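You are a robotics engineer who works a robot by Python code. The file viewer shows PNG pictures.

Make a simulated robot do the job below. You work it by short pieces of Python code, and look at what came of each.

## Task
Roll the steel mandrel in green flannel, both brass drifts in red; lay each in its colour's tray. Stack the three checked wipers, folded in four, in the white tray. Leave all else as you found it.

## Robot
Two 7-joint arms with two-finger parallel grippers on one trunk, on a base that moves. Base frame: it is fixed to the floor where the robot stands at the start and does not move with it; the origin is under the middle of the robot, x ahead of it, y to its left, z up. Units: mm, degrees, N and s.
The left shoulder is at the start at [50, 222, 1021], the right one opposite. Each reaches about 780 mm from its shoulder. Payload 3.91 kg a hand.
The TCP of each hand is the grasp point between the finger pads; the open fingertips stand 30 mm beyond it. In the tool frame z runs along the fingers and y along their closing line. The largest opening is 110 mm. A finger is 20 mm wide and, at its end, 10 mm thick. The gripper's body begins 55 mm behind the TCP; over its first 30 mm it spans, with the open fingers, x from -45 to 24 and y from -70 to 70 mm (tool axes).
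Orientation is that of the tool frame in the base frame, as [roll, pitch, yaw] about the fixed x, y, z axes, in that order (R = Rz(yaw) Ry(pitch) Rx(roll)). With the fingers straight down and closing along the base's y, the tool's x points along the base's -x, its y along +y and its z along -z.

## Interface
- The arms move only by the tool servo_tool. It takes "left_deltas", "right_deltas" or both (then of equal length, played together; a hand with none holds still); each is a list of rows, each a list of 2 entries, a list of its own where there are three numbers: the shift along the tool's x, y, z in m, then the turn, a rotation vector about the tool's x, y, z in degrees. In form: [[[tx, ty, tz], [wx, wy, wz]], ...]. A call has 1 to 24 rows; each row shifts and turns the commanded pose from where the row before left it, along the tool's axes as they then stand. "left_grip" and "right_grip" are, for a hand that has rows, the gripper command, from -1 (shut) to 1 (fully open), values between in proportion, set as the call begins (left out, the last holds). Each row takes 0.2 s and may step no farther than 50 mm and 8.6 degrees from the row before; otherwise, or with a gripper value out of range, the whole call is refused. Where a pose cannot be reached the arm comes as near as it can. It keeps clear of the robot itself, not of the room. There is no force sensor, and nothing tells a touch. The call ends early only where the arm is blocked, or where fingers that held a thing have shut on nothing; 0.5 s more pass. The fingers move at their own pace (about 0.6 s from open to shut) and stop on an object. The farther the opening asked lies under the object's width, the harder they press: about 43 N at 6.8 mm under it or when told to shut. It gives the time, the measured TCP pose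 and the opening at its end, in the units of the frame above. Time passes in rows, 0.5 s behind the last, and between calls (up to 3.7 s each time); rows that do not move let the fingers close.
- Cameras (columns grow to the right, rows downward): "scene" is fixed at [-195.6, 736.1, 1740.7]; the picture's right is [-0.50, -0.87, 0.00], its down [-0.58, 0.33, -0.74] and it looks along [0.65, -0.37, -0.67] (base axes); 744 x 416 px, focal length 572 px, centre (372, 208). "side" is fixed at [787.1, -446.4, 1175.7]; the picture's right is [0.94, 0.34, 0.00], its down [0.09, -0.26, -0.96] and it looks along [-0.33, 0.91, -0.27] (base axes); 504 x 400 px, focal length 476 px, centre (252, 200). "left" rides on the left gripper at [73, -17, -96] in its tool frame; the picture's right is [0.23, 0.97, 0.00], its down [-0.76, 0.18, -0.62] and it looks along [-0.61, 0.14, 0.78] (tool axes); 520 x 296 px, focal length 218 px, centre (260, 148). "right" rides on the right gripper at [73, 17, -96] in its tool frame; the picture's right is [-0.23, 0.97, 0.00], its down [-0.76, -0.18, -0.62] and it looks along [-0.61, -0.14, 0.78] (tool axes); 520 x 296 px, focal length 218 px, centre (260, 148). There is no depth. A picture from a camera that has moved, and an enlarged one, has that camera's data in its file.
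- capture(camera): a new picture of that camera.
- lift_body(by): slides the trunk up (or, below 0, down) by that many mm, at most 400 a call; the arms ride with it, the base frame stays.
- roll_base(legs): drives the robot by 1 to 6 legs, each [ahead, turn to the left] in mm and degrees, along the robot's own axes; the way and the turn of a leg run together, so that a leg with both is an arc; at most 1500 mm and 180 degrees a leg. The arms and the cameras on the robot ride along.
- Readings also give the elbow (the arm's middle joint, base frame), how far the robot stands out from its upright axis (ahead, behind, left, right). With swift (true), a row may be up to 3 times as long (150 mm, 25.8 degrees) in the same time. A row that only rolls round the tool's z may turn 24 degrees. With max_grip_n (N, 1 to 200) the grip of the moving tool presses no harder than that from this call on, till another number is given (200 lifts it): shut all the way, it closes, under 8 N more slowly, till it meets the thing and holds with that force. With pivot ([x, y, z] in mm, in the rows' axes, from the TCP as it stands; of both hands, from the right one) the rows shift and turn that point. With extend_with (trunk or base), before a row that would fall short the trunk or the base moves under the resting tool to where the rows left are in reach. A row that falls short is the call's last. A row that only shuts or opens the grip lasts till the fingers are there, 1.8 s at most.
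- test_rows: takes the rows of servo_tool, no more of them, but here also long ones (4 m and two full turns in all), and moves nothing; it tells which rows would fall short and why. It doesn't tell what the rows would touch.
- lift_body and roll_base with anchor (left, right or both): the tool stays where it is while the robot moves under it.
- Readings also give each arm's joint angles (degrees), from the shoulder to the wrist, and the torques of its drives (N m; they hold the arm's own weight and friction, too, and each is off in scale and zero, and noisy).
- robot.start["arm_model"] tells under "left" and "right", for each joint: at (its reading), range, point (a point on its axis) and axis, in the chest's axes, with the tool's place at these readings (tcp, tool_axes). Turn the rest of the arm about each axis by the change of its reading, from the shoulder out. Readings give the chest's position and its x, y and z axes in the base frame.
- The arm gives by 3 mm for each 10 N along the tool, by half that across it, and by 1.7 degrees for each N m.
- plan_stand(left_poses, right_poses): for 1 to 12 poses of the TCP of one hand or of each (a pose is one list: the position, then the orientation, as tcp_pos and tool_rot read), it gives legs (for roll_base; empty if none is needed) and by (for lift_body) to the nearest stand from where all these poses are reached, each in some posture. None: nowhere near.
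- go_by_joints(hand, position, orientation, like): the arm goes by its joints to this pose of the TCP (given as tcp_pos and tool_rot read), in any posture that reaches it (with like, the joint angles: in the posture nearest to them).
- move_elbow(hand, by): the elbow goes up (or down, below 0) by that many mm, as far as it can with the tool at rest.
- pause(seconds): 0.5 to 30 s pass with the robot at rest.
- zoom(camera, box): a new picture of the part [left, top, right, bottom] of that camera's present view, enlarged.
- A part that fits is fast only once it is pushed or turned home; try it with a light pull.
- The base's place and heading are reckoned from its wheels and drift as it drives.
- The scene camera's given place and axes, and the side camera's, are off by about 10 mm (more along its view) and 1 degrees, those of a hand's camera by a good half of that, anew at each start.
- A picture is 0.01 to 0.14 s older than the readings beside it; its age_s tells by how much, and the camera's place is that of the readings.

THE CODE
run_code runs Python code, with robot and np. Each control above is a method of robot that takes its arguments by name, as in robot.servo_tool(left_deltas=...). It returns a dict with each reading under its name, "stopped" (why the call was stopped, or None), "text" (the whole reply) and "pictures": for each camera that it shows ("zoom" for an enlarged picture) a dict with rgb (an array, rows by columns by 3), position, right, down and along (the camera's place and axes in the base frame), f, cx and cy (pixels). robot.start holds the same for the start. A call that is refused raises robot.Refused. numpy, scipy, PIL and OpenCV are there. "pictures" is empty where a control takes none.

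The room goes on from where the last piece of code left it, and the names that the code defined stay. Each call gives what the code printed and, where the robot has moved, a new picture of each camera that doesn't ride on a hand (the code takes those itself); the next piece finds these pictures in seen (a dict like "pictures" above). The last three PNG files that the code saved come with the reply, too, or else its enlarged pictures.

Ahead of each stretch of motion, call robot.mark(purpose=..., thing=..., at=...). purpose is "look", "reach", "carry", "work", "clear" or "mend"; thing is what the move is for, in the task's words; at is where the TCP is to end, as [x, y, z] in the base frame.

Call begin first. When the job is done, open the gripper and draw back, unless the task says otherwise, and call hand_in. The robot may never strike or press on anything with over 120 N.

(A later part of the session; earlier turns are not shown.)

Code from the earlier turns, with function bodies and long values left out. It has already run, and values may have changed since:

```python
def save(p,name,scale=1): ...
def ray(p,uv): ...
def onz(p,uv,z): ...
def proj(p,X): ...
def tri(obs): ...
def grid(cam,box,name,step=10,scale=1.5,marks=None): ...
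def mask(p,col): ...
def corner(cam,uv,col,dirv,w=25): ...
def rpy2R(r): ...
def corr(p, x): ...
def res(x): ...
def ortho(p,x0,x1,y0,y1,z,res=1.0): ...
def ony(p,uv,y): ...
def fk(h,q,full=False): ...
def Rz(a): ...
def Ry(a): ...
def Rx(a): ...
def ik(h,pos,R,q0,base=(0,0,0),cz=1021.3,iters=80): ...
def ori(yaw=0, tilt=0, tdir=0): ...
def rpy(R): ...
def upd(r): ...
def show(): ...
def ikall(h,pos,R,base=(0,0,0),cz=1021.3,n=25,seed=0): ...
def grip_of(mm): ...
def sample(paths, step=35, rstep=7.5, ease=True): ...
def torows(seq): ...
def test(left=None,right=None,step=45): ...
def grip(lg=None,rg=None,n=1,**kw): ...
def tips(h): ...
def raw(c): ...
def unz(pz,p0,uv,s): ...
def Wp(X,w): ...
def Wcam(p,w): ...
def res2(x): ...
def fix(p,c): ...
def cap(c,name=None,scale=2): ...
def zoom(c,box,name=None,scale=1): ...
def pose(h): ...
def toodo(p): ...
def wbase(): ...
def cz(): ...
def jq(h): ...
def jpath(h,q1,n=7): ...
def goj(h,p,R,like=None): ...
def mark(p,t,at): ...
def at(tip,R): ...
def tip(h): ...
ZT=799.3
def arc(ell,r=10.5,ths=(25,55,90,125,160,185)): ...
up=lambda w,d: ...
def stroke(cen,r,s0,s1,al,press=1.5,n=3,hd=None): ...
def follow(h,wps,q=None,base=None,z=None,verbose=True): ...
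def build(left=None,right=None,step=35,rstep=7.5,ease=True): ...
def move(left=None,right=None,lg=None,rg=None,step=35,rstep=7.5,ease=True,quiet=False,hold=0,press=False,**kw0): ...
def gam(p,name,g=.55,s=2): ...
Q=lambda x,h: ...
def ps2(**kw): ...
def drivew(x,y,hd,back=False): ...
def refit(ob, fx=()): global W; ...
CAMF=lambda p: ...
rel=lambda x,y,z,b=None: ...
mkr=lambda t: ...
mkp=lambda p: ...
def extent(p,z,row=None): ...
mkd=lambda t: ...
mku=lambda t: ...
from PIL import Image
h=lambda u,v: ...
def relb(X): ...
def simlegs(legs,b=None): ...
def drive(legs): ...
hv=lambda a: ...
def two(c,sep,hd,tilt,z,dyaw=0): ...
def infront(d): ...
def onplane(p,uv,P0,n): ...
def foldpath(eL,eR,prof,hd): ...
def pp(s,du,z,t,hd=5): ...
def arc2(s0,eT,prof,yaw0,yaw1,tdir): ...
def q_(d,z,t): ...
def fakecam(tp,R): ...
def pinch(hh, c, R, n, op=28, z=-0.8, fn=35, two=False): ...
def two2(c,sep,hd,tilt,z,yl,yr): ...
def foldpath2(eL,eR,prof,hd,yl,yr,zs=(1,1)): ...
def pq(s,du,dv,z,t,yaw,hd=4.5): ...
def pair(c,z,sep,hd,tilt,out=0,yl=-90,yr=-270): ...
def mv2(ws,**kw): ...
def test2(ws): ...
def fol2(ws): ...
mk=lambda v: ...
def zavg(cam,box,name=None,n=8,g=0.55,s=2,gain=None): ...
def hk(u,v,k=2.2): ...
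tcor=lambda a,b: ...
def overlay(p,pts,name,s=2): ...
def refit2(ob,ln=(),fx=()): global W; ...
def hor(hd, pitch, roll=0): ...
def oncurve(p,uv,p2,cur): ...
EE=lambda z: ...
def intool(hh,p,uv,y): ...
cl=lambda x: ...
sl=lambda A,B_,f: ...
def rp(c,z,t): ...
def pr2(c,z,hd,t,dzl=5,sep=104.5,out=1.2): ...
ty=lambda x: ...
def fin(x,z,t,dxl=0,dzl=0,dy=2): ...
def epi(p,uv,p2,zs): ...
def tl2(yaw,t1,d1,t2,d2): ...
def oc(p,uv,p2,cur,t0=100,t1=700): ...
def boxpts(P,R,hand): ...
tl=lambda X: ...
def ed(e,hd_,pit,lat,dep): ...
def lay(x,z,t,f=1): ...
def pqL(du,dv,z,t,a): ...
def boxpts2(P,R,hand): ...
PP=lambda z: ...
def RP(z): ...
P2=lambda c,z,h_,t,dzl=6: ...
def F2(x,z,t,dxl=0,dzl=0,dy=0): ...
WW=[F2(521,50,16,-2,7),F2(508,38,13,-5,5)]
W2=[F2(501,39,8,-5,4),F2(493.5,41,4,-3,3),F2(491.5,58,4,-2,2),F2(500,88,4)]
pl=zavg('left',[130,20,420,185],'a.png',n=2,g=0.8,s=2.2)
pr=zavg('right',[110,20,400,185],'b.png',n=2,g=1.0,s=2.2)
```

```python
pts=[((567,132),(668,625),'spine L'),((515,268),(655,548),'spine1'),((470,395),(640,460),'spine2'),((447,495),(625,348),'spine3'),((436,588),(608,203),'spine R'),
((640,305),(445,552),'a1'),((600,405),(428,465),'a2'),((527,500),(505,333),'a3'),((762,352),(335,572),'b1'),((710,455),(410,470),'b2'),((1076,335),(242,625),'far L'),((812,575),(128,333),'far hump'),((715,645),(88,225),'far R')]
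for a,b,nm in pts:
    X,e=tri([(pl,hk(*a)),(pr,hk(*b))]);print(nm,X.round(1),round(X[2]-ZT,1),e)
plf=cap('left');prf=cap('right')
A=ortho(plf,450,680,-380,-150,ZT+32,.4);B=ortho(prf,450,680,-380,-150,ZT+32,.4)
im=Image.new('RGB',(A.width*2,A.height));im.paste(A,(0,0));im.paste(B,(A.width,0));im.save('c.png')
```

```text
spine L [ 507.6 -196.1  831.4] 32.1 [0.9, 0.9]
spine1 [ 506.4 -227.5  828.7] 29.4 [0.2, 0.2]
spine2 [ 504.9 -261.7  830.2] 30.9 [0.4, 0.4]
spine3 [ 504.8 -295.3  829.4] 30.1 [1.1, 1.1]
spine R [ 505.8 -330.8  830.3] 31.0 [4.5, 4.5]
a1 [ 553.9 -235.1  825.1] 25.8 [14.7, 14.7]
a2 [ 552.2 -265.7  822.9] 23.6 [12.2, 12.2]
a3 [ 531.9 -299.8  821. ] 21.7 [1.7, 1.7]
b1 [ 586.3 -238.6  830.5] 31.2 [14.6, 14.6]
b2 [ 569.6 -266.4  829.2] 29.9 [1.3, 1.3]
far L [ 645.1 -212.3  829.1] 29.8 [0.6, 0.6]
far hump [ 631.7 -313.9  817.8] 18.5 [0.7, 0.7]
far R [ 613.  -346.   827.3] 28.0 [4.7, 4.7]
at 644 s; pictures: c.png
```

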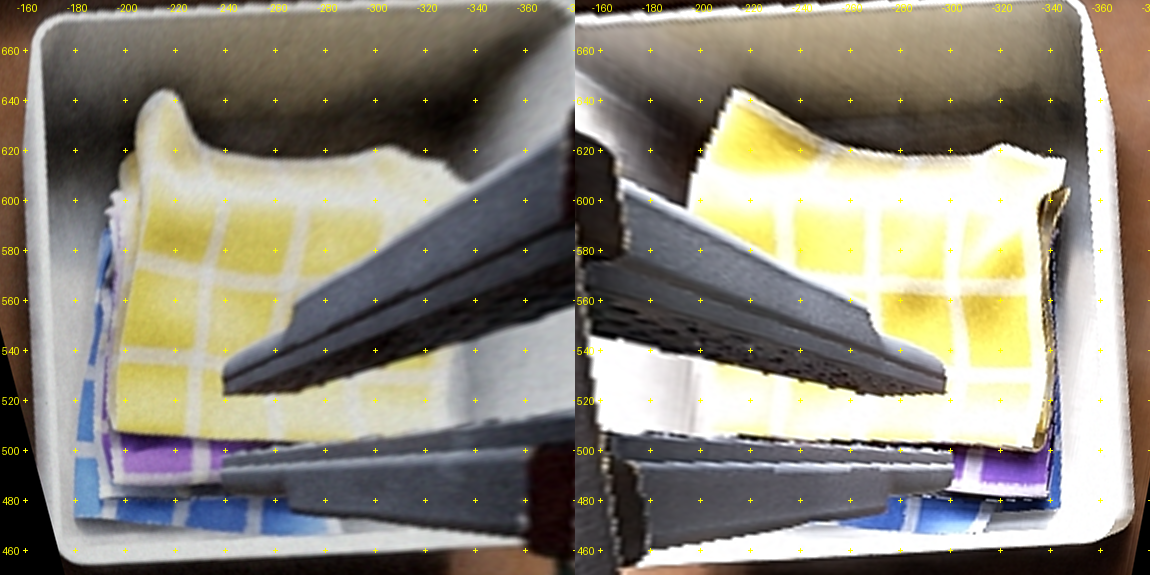

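```python
pl=zavg('left',[170,0,330,150],'a.png',n=4,g=0.8,s=2.2);pr=zavg('right',[230,20,380,180],'b.png',n=4,g=0.7,s=2.2)
ps=zavg('scene',[545,125,625,200],'c.png',n=4,g=0.8,s=1.6)
```

```text
at 644 s; pictures: a.png, b.png, c.png
```

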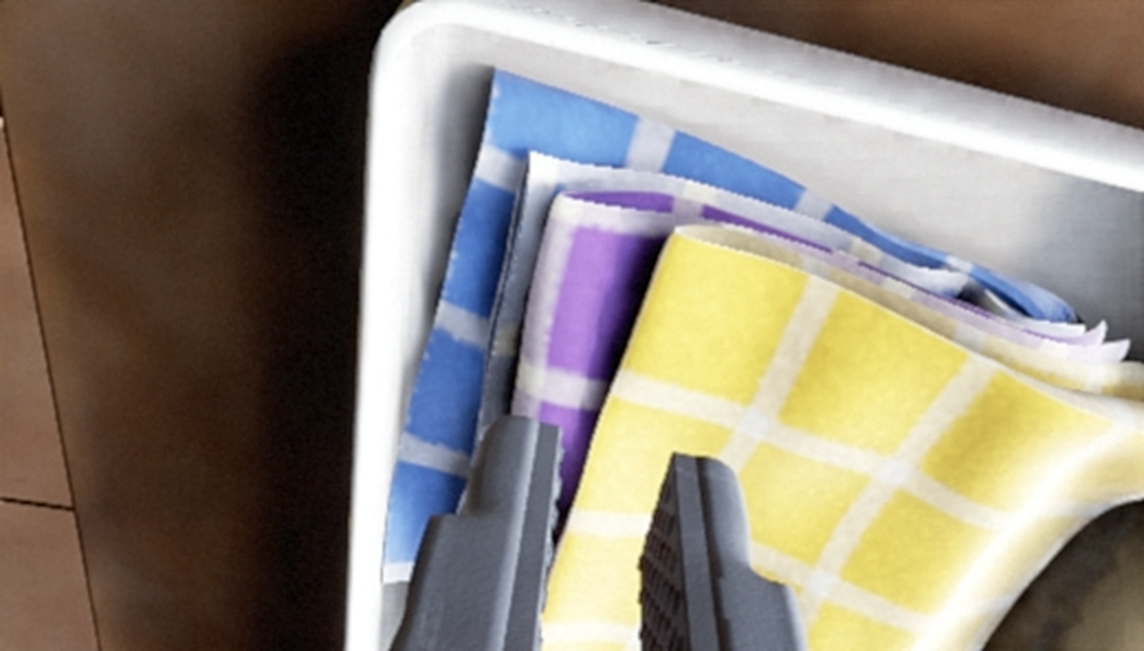

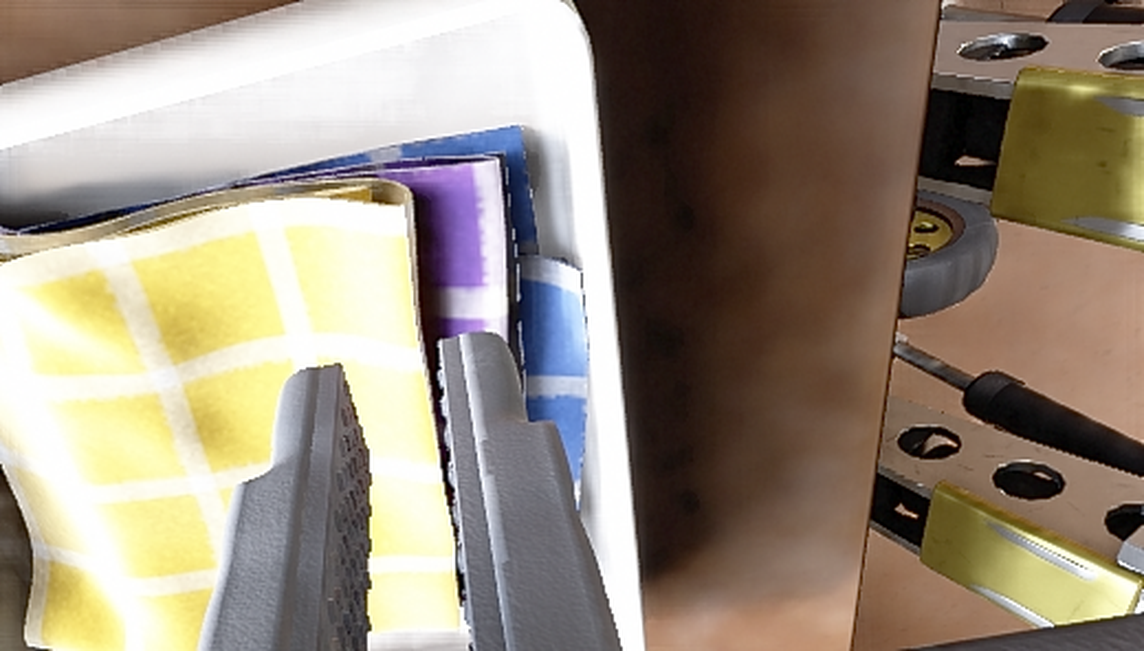

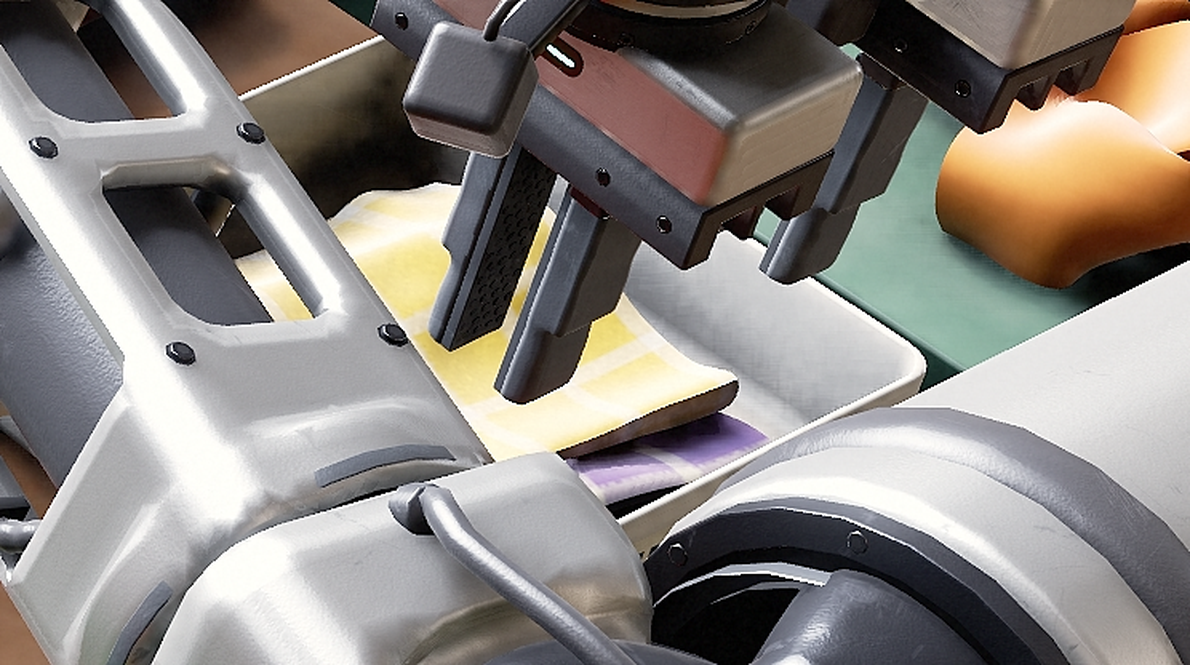

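```python
for nm,p_,uv in (('A',pl,(495,70)),('B',pl,(530,152)),('C',pl,(385,580)),('Lfar',pl,(1075,320)),('s1',pl,(657,122)),('s2',pl,(818,197)),('s3',pl,(960,260)),('n1',pl,(478,160)),('n2',pl,(440,312)),('n3',pl,(400,445)),('C',pr,(583,268)),('C2',pr,(520,257)),('D',pr,(523,127)),('E',pr,(503,155)),('D1',pr,(385,147))):
    print(nm,[onz(p_,hk(*uv),ZT+z).round(0)[:2] for z in (4,8,12)])
print(tri([(pl,hk(385,580)),(pr,hk(583,268))]))
import glob,os
print(sorted(glob.glob('*.png'),key=os.path.getmtime)[-40:])
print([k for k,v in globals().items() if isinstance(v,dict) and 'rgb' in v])
```

```text
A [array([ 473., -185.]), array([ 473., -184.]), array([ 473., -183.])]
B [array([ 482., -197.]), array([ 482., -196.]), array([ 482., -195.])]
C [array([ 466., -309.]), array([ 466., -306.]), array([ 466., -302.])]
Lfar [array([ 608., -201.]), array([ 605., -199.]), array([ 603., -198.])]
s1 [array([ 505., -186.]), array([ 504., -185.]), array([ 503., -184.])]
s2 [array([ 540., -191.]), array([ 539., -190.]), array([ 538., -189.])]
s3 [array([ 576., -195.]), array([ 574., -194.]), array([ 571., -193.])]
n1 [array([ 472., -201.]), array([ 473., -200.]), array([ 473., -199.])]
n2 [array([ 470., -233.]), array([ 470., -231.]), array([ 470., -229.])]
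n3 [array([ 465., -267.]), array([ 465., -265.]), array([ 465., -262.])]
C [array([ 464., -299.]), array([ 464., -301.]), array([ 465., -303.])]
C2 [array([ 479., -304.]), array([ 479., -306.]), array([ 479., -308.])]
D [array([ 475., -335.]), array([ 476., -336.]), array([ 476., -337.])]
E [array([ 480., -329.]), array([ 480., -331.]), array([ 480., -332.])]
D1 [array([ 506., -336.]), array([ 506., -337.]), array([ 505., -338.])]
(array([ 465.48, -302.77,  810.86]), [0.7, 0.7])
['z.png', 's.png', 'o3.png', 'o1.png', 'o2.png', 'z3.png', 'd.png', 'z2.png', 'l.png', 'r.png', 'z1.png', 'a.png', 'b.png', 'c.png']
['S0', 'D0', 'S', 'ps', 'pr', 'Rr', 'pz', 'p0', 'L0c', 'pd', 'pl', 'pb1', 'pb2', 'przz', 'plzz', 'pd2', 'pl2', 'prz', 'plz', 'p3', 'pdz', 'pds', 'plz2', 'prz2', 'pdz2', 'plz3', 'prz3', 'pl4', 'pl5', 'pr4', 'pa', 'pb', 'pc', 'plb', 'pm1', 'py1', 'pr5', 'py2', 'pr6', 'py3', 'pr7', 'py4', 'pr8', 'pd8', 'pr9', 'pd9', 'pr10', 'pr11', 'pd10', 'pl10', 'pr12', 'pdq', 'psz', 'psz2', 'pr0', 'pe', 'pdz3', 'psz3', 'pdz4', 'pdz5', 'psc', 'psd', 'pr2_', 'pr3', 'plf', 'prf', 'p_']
at 644 s; pictures: none, as the robot has not moved
```

```python
RL0=pose('left')[1];RR0=pose('right')[1]
WL=[at((497,-205,935),RL0),at((485,-90,990),ori(-75,5,0)),at((470,130,1010),ori(-50,6,0))]
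WR=[at((503,-324,935),RR0),at((508,-345,985),ori(-263,6,0)),at((508,-390,1010),ori(-258,6,0))]
test(left=WL,right=WR)
follow('left',WL);follow('right',WR);
```

```text
every row is in reach
   [ 495. -204.  965.] [104.  -6. -93.  92.  99. -84.   6.] 0.1 [ 481.   90. 1173.]
   [ 482.  -90. 1020.] [111.  15. -89. 111. 107. -89.  18.] 0.0 [ 463.  199. 1209.]
   [ 467.  130. 1040.] [117.  62. -91. 130. 109. -97.  17.] 0.0 [ 325.  386. 1175.]
   [ 501. -325.  965.] [105.  69. -95. 131. -82.  90. 152.] 0.1 [ 344. -582. 1133.]
   [ 505. -345. 1015.] [112.  70. -92. 128. -78.  97. 144.] 0.2 [ 334. -585. 1147.]
   [ 505. -390. 1040.] [116.  77. -90. 124. -76. 103. 130.] 0.2 [ 304. -597. 1140.]
at 644 s; pictures: scene, side
```

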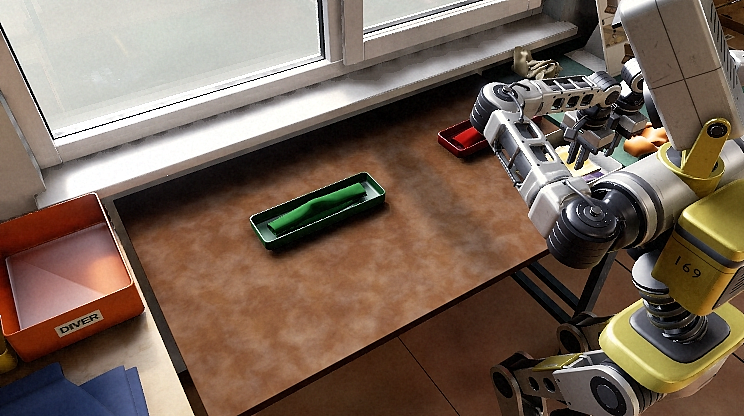

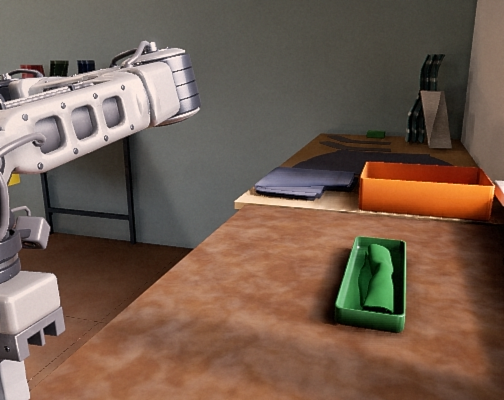

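```python
mark('clear','checked wipers',[508,-390,1010])
move(left=WL,right=WR,lg=100,rg=100,step=32)
pl=cap('left','a.png',2.2);pr=cap('right','b.png',2.2)
ps=zavg('scene',[500,115,630,205],'c.png',n=4,g=0.9,s=1.6)
```

```text
left tip [ 469.83  130.99 1008.16] err [-0.1   1.15 -1.84] rot err 0.4 open 99.9 q [114.  62. -87. 130. 109. -98.  17.] el [287.0, 376.0, 1166.0]
right tip [ 506.98 -390.77 1009.57] err [-1.06 -0.89 -0.44] rot err 0.5 open 100.5 q [115.  77. -90. 124. -76. 103. 130.] el [230.0, -607.0, 1139.0]
at 648 s; pictures: scene, side, a.png, b.png, c.png
```

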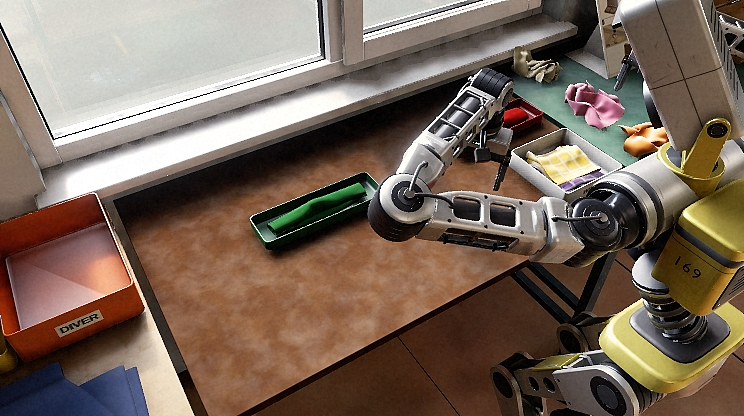

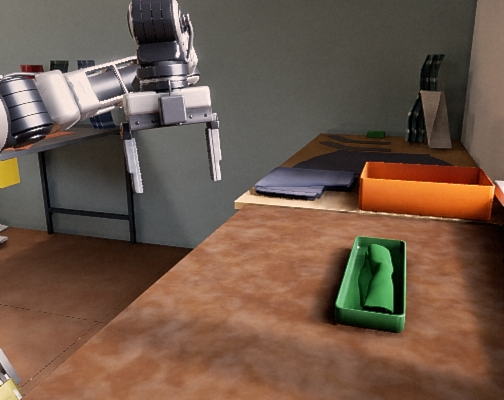

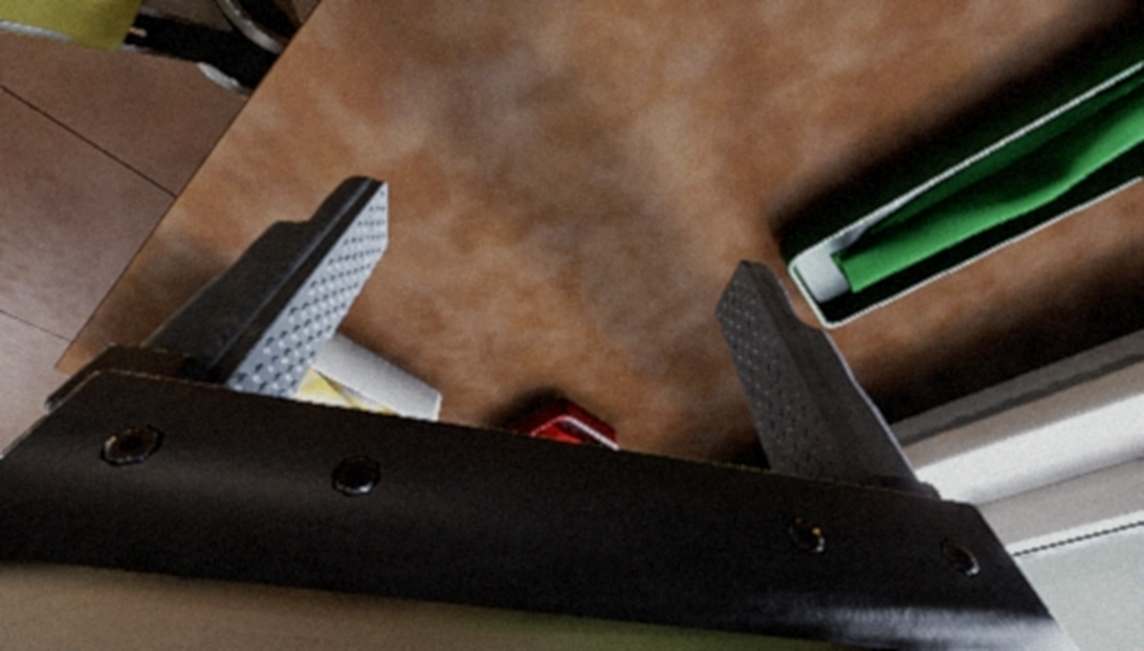

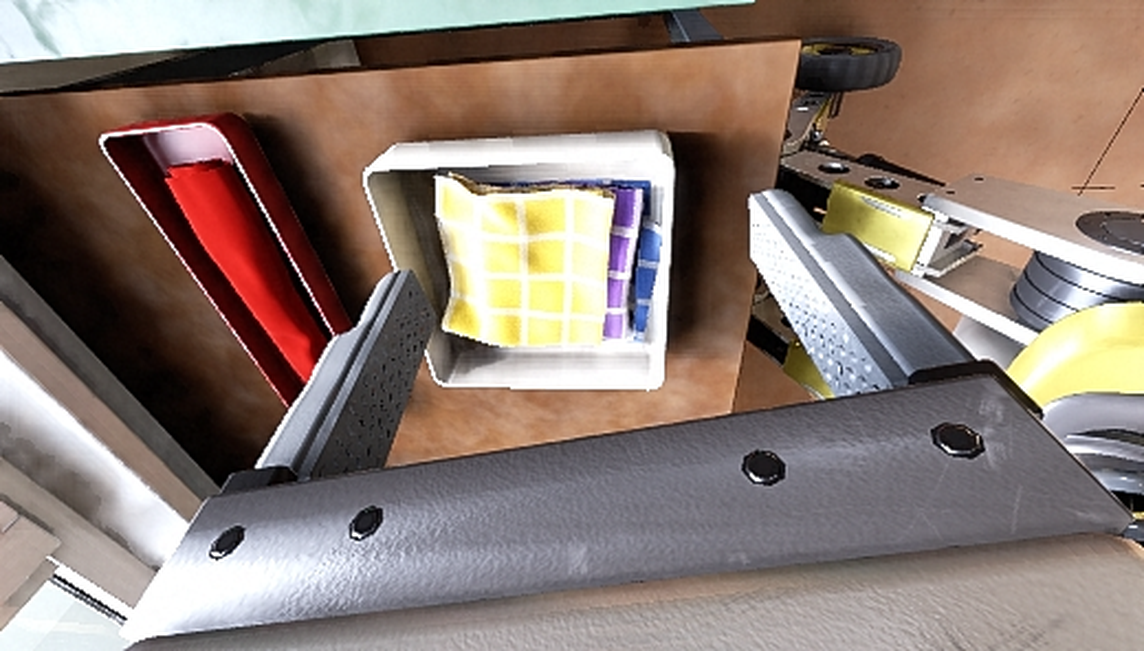

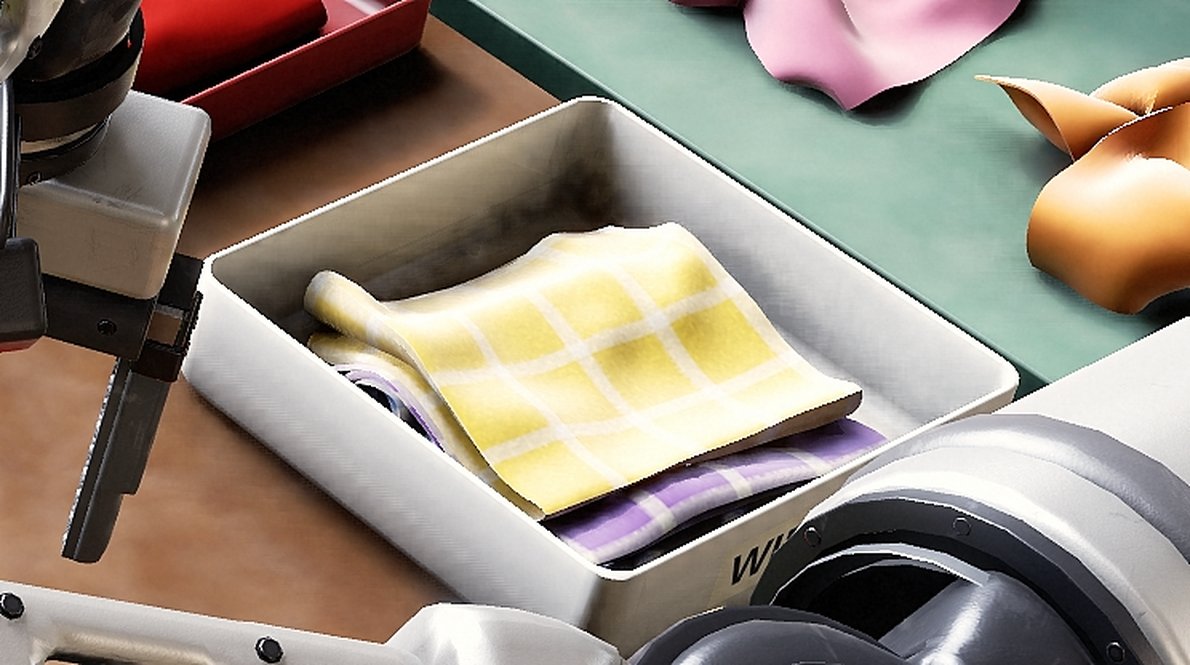

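```python
s0=robot.start['pictures'];print(s0.keys())
a=np.hstack([s0['scene']['rgb'][:400],s0['side']['rgb']]);b=np.hstack([cap('scene')['rgb'][:400],cap('side')['rgb']])
Image.fromarray(np.vstack([a,b]).astype(np.uint8)).resize((1560,1000),Image.LANCZOS).save('a.png')
g=zavg('side',[310,220,430,345],None,n=4,g=0.7);g2=zavg('scene',[240,160,390,255],None,n=4,g=0.7)
im=Image.new('RGB',(g['rgb'].shape[1]+g2['rgb'].shape[1],416));im.paste(Image.fromarray(g['rgb']),(0,0));im.paste(Image.fromarray(g2['rgb']),(g['rgb'].shape[1],0));im.save('b.png')
r_=zavg('right',[30,40,320,205],'c.png',n=4,g=0.9,s=2.2)
```

```text
dict_keys(['scene', 'right', 'left', 'side'])
at 648 s; pictures: a.png, b.png, c.png
```

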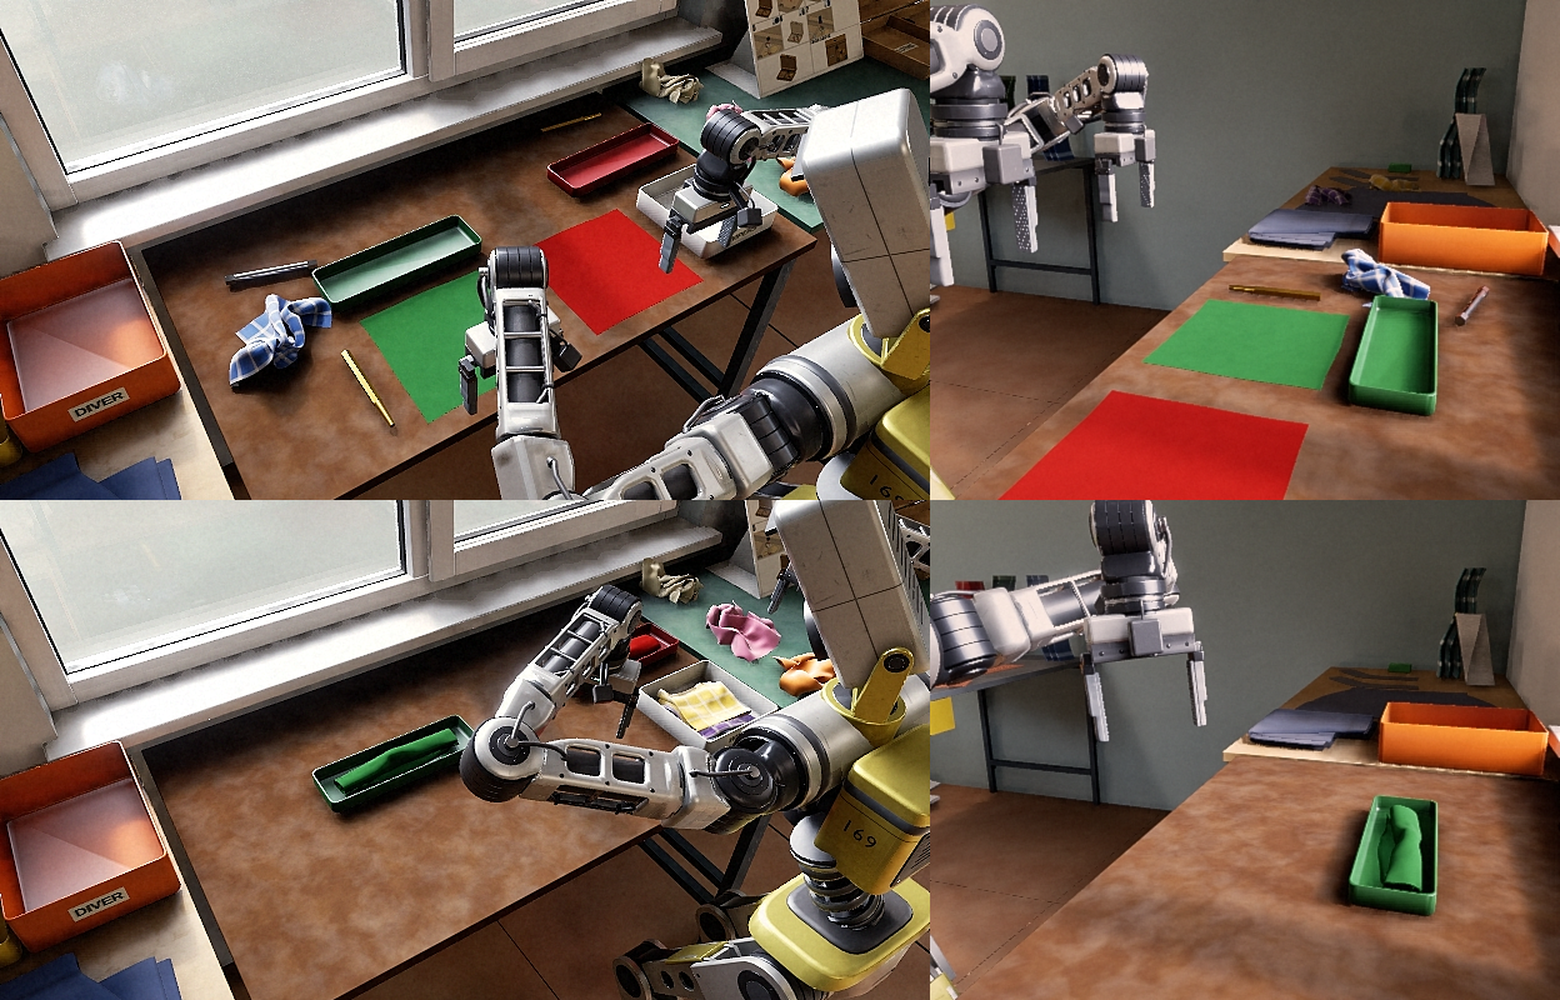

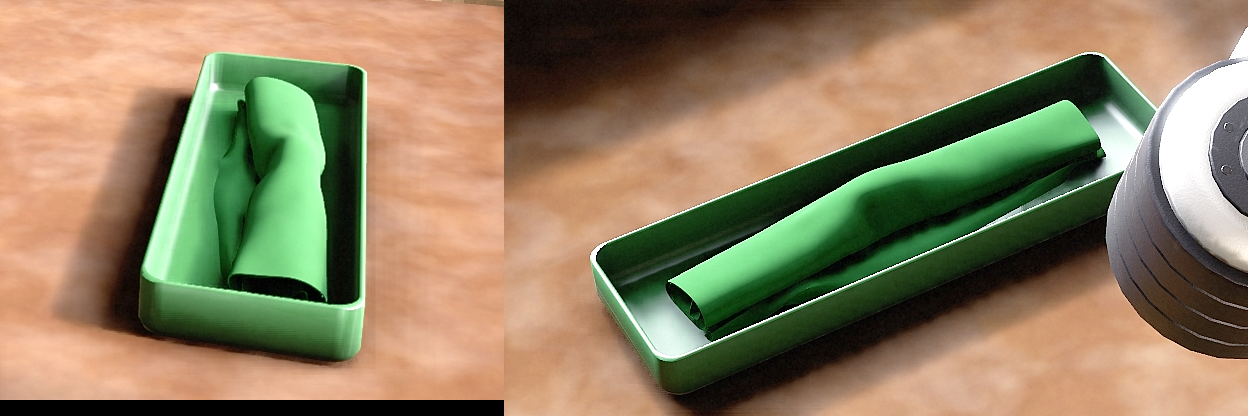

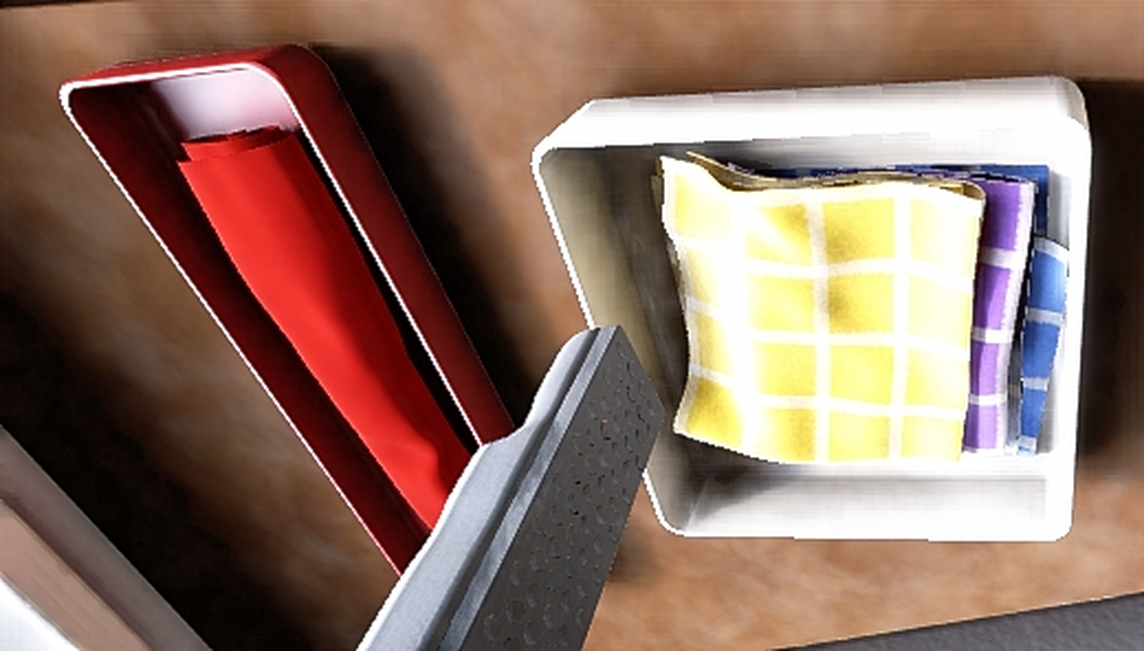

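Request:
hand_in()

```text
Handed in.
```

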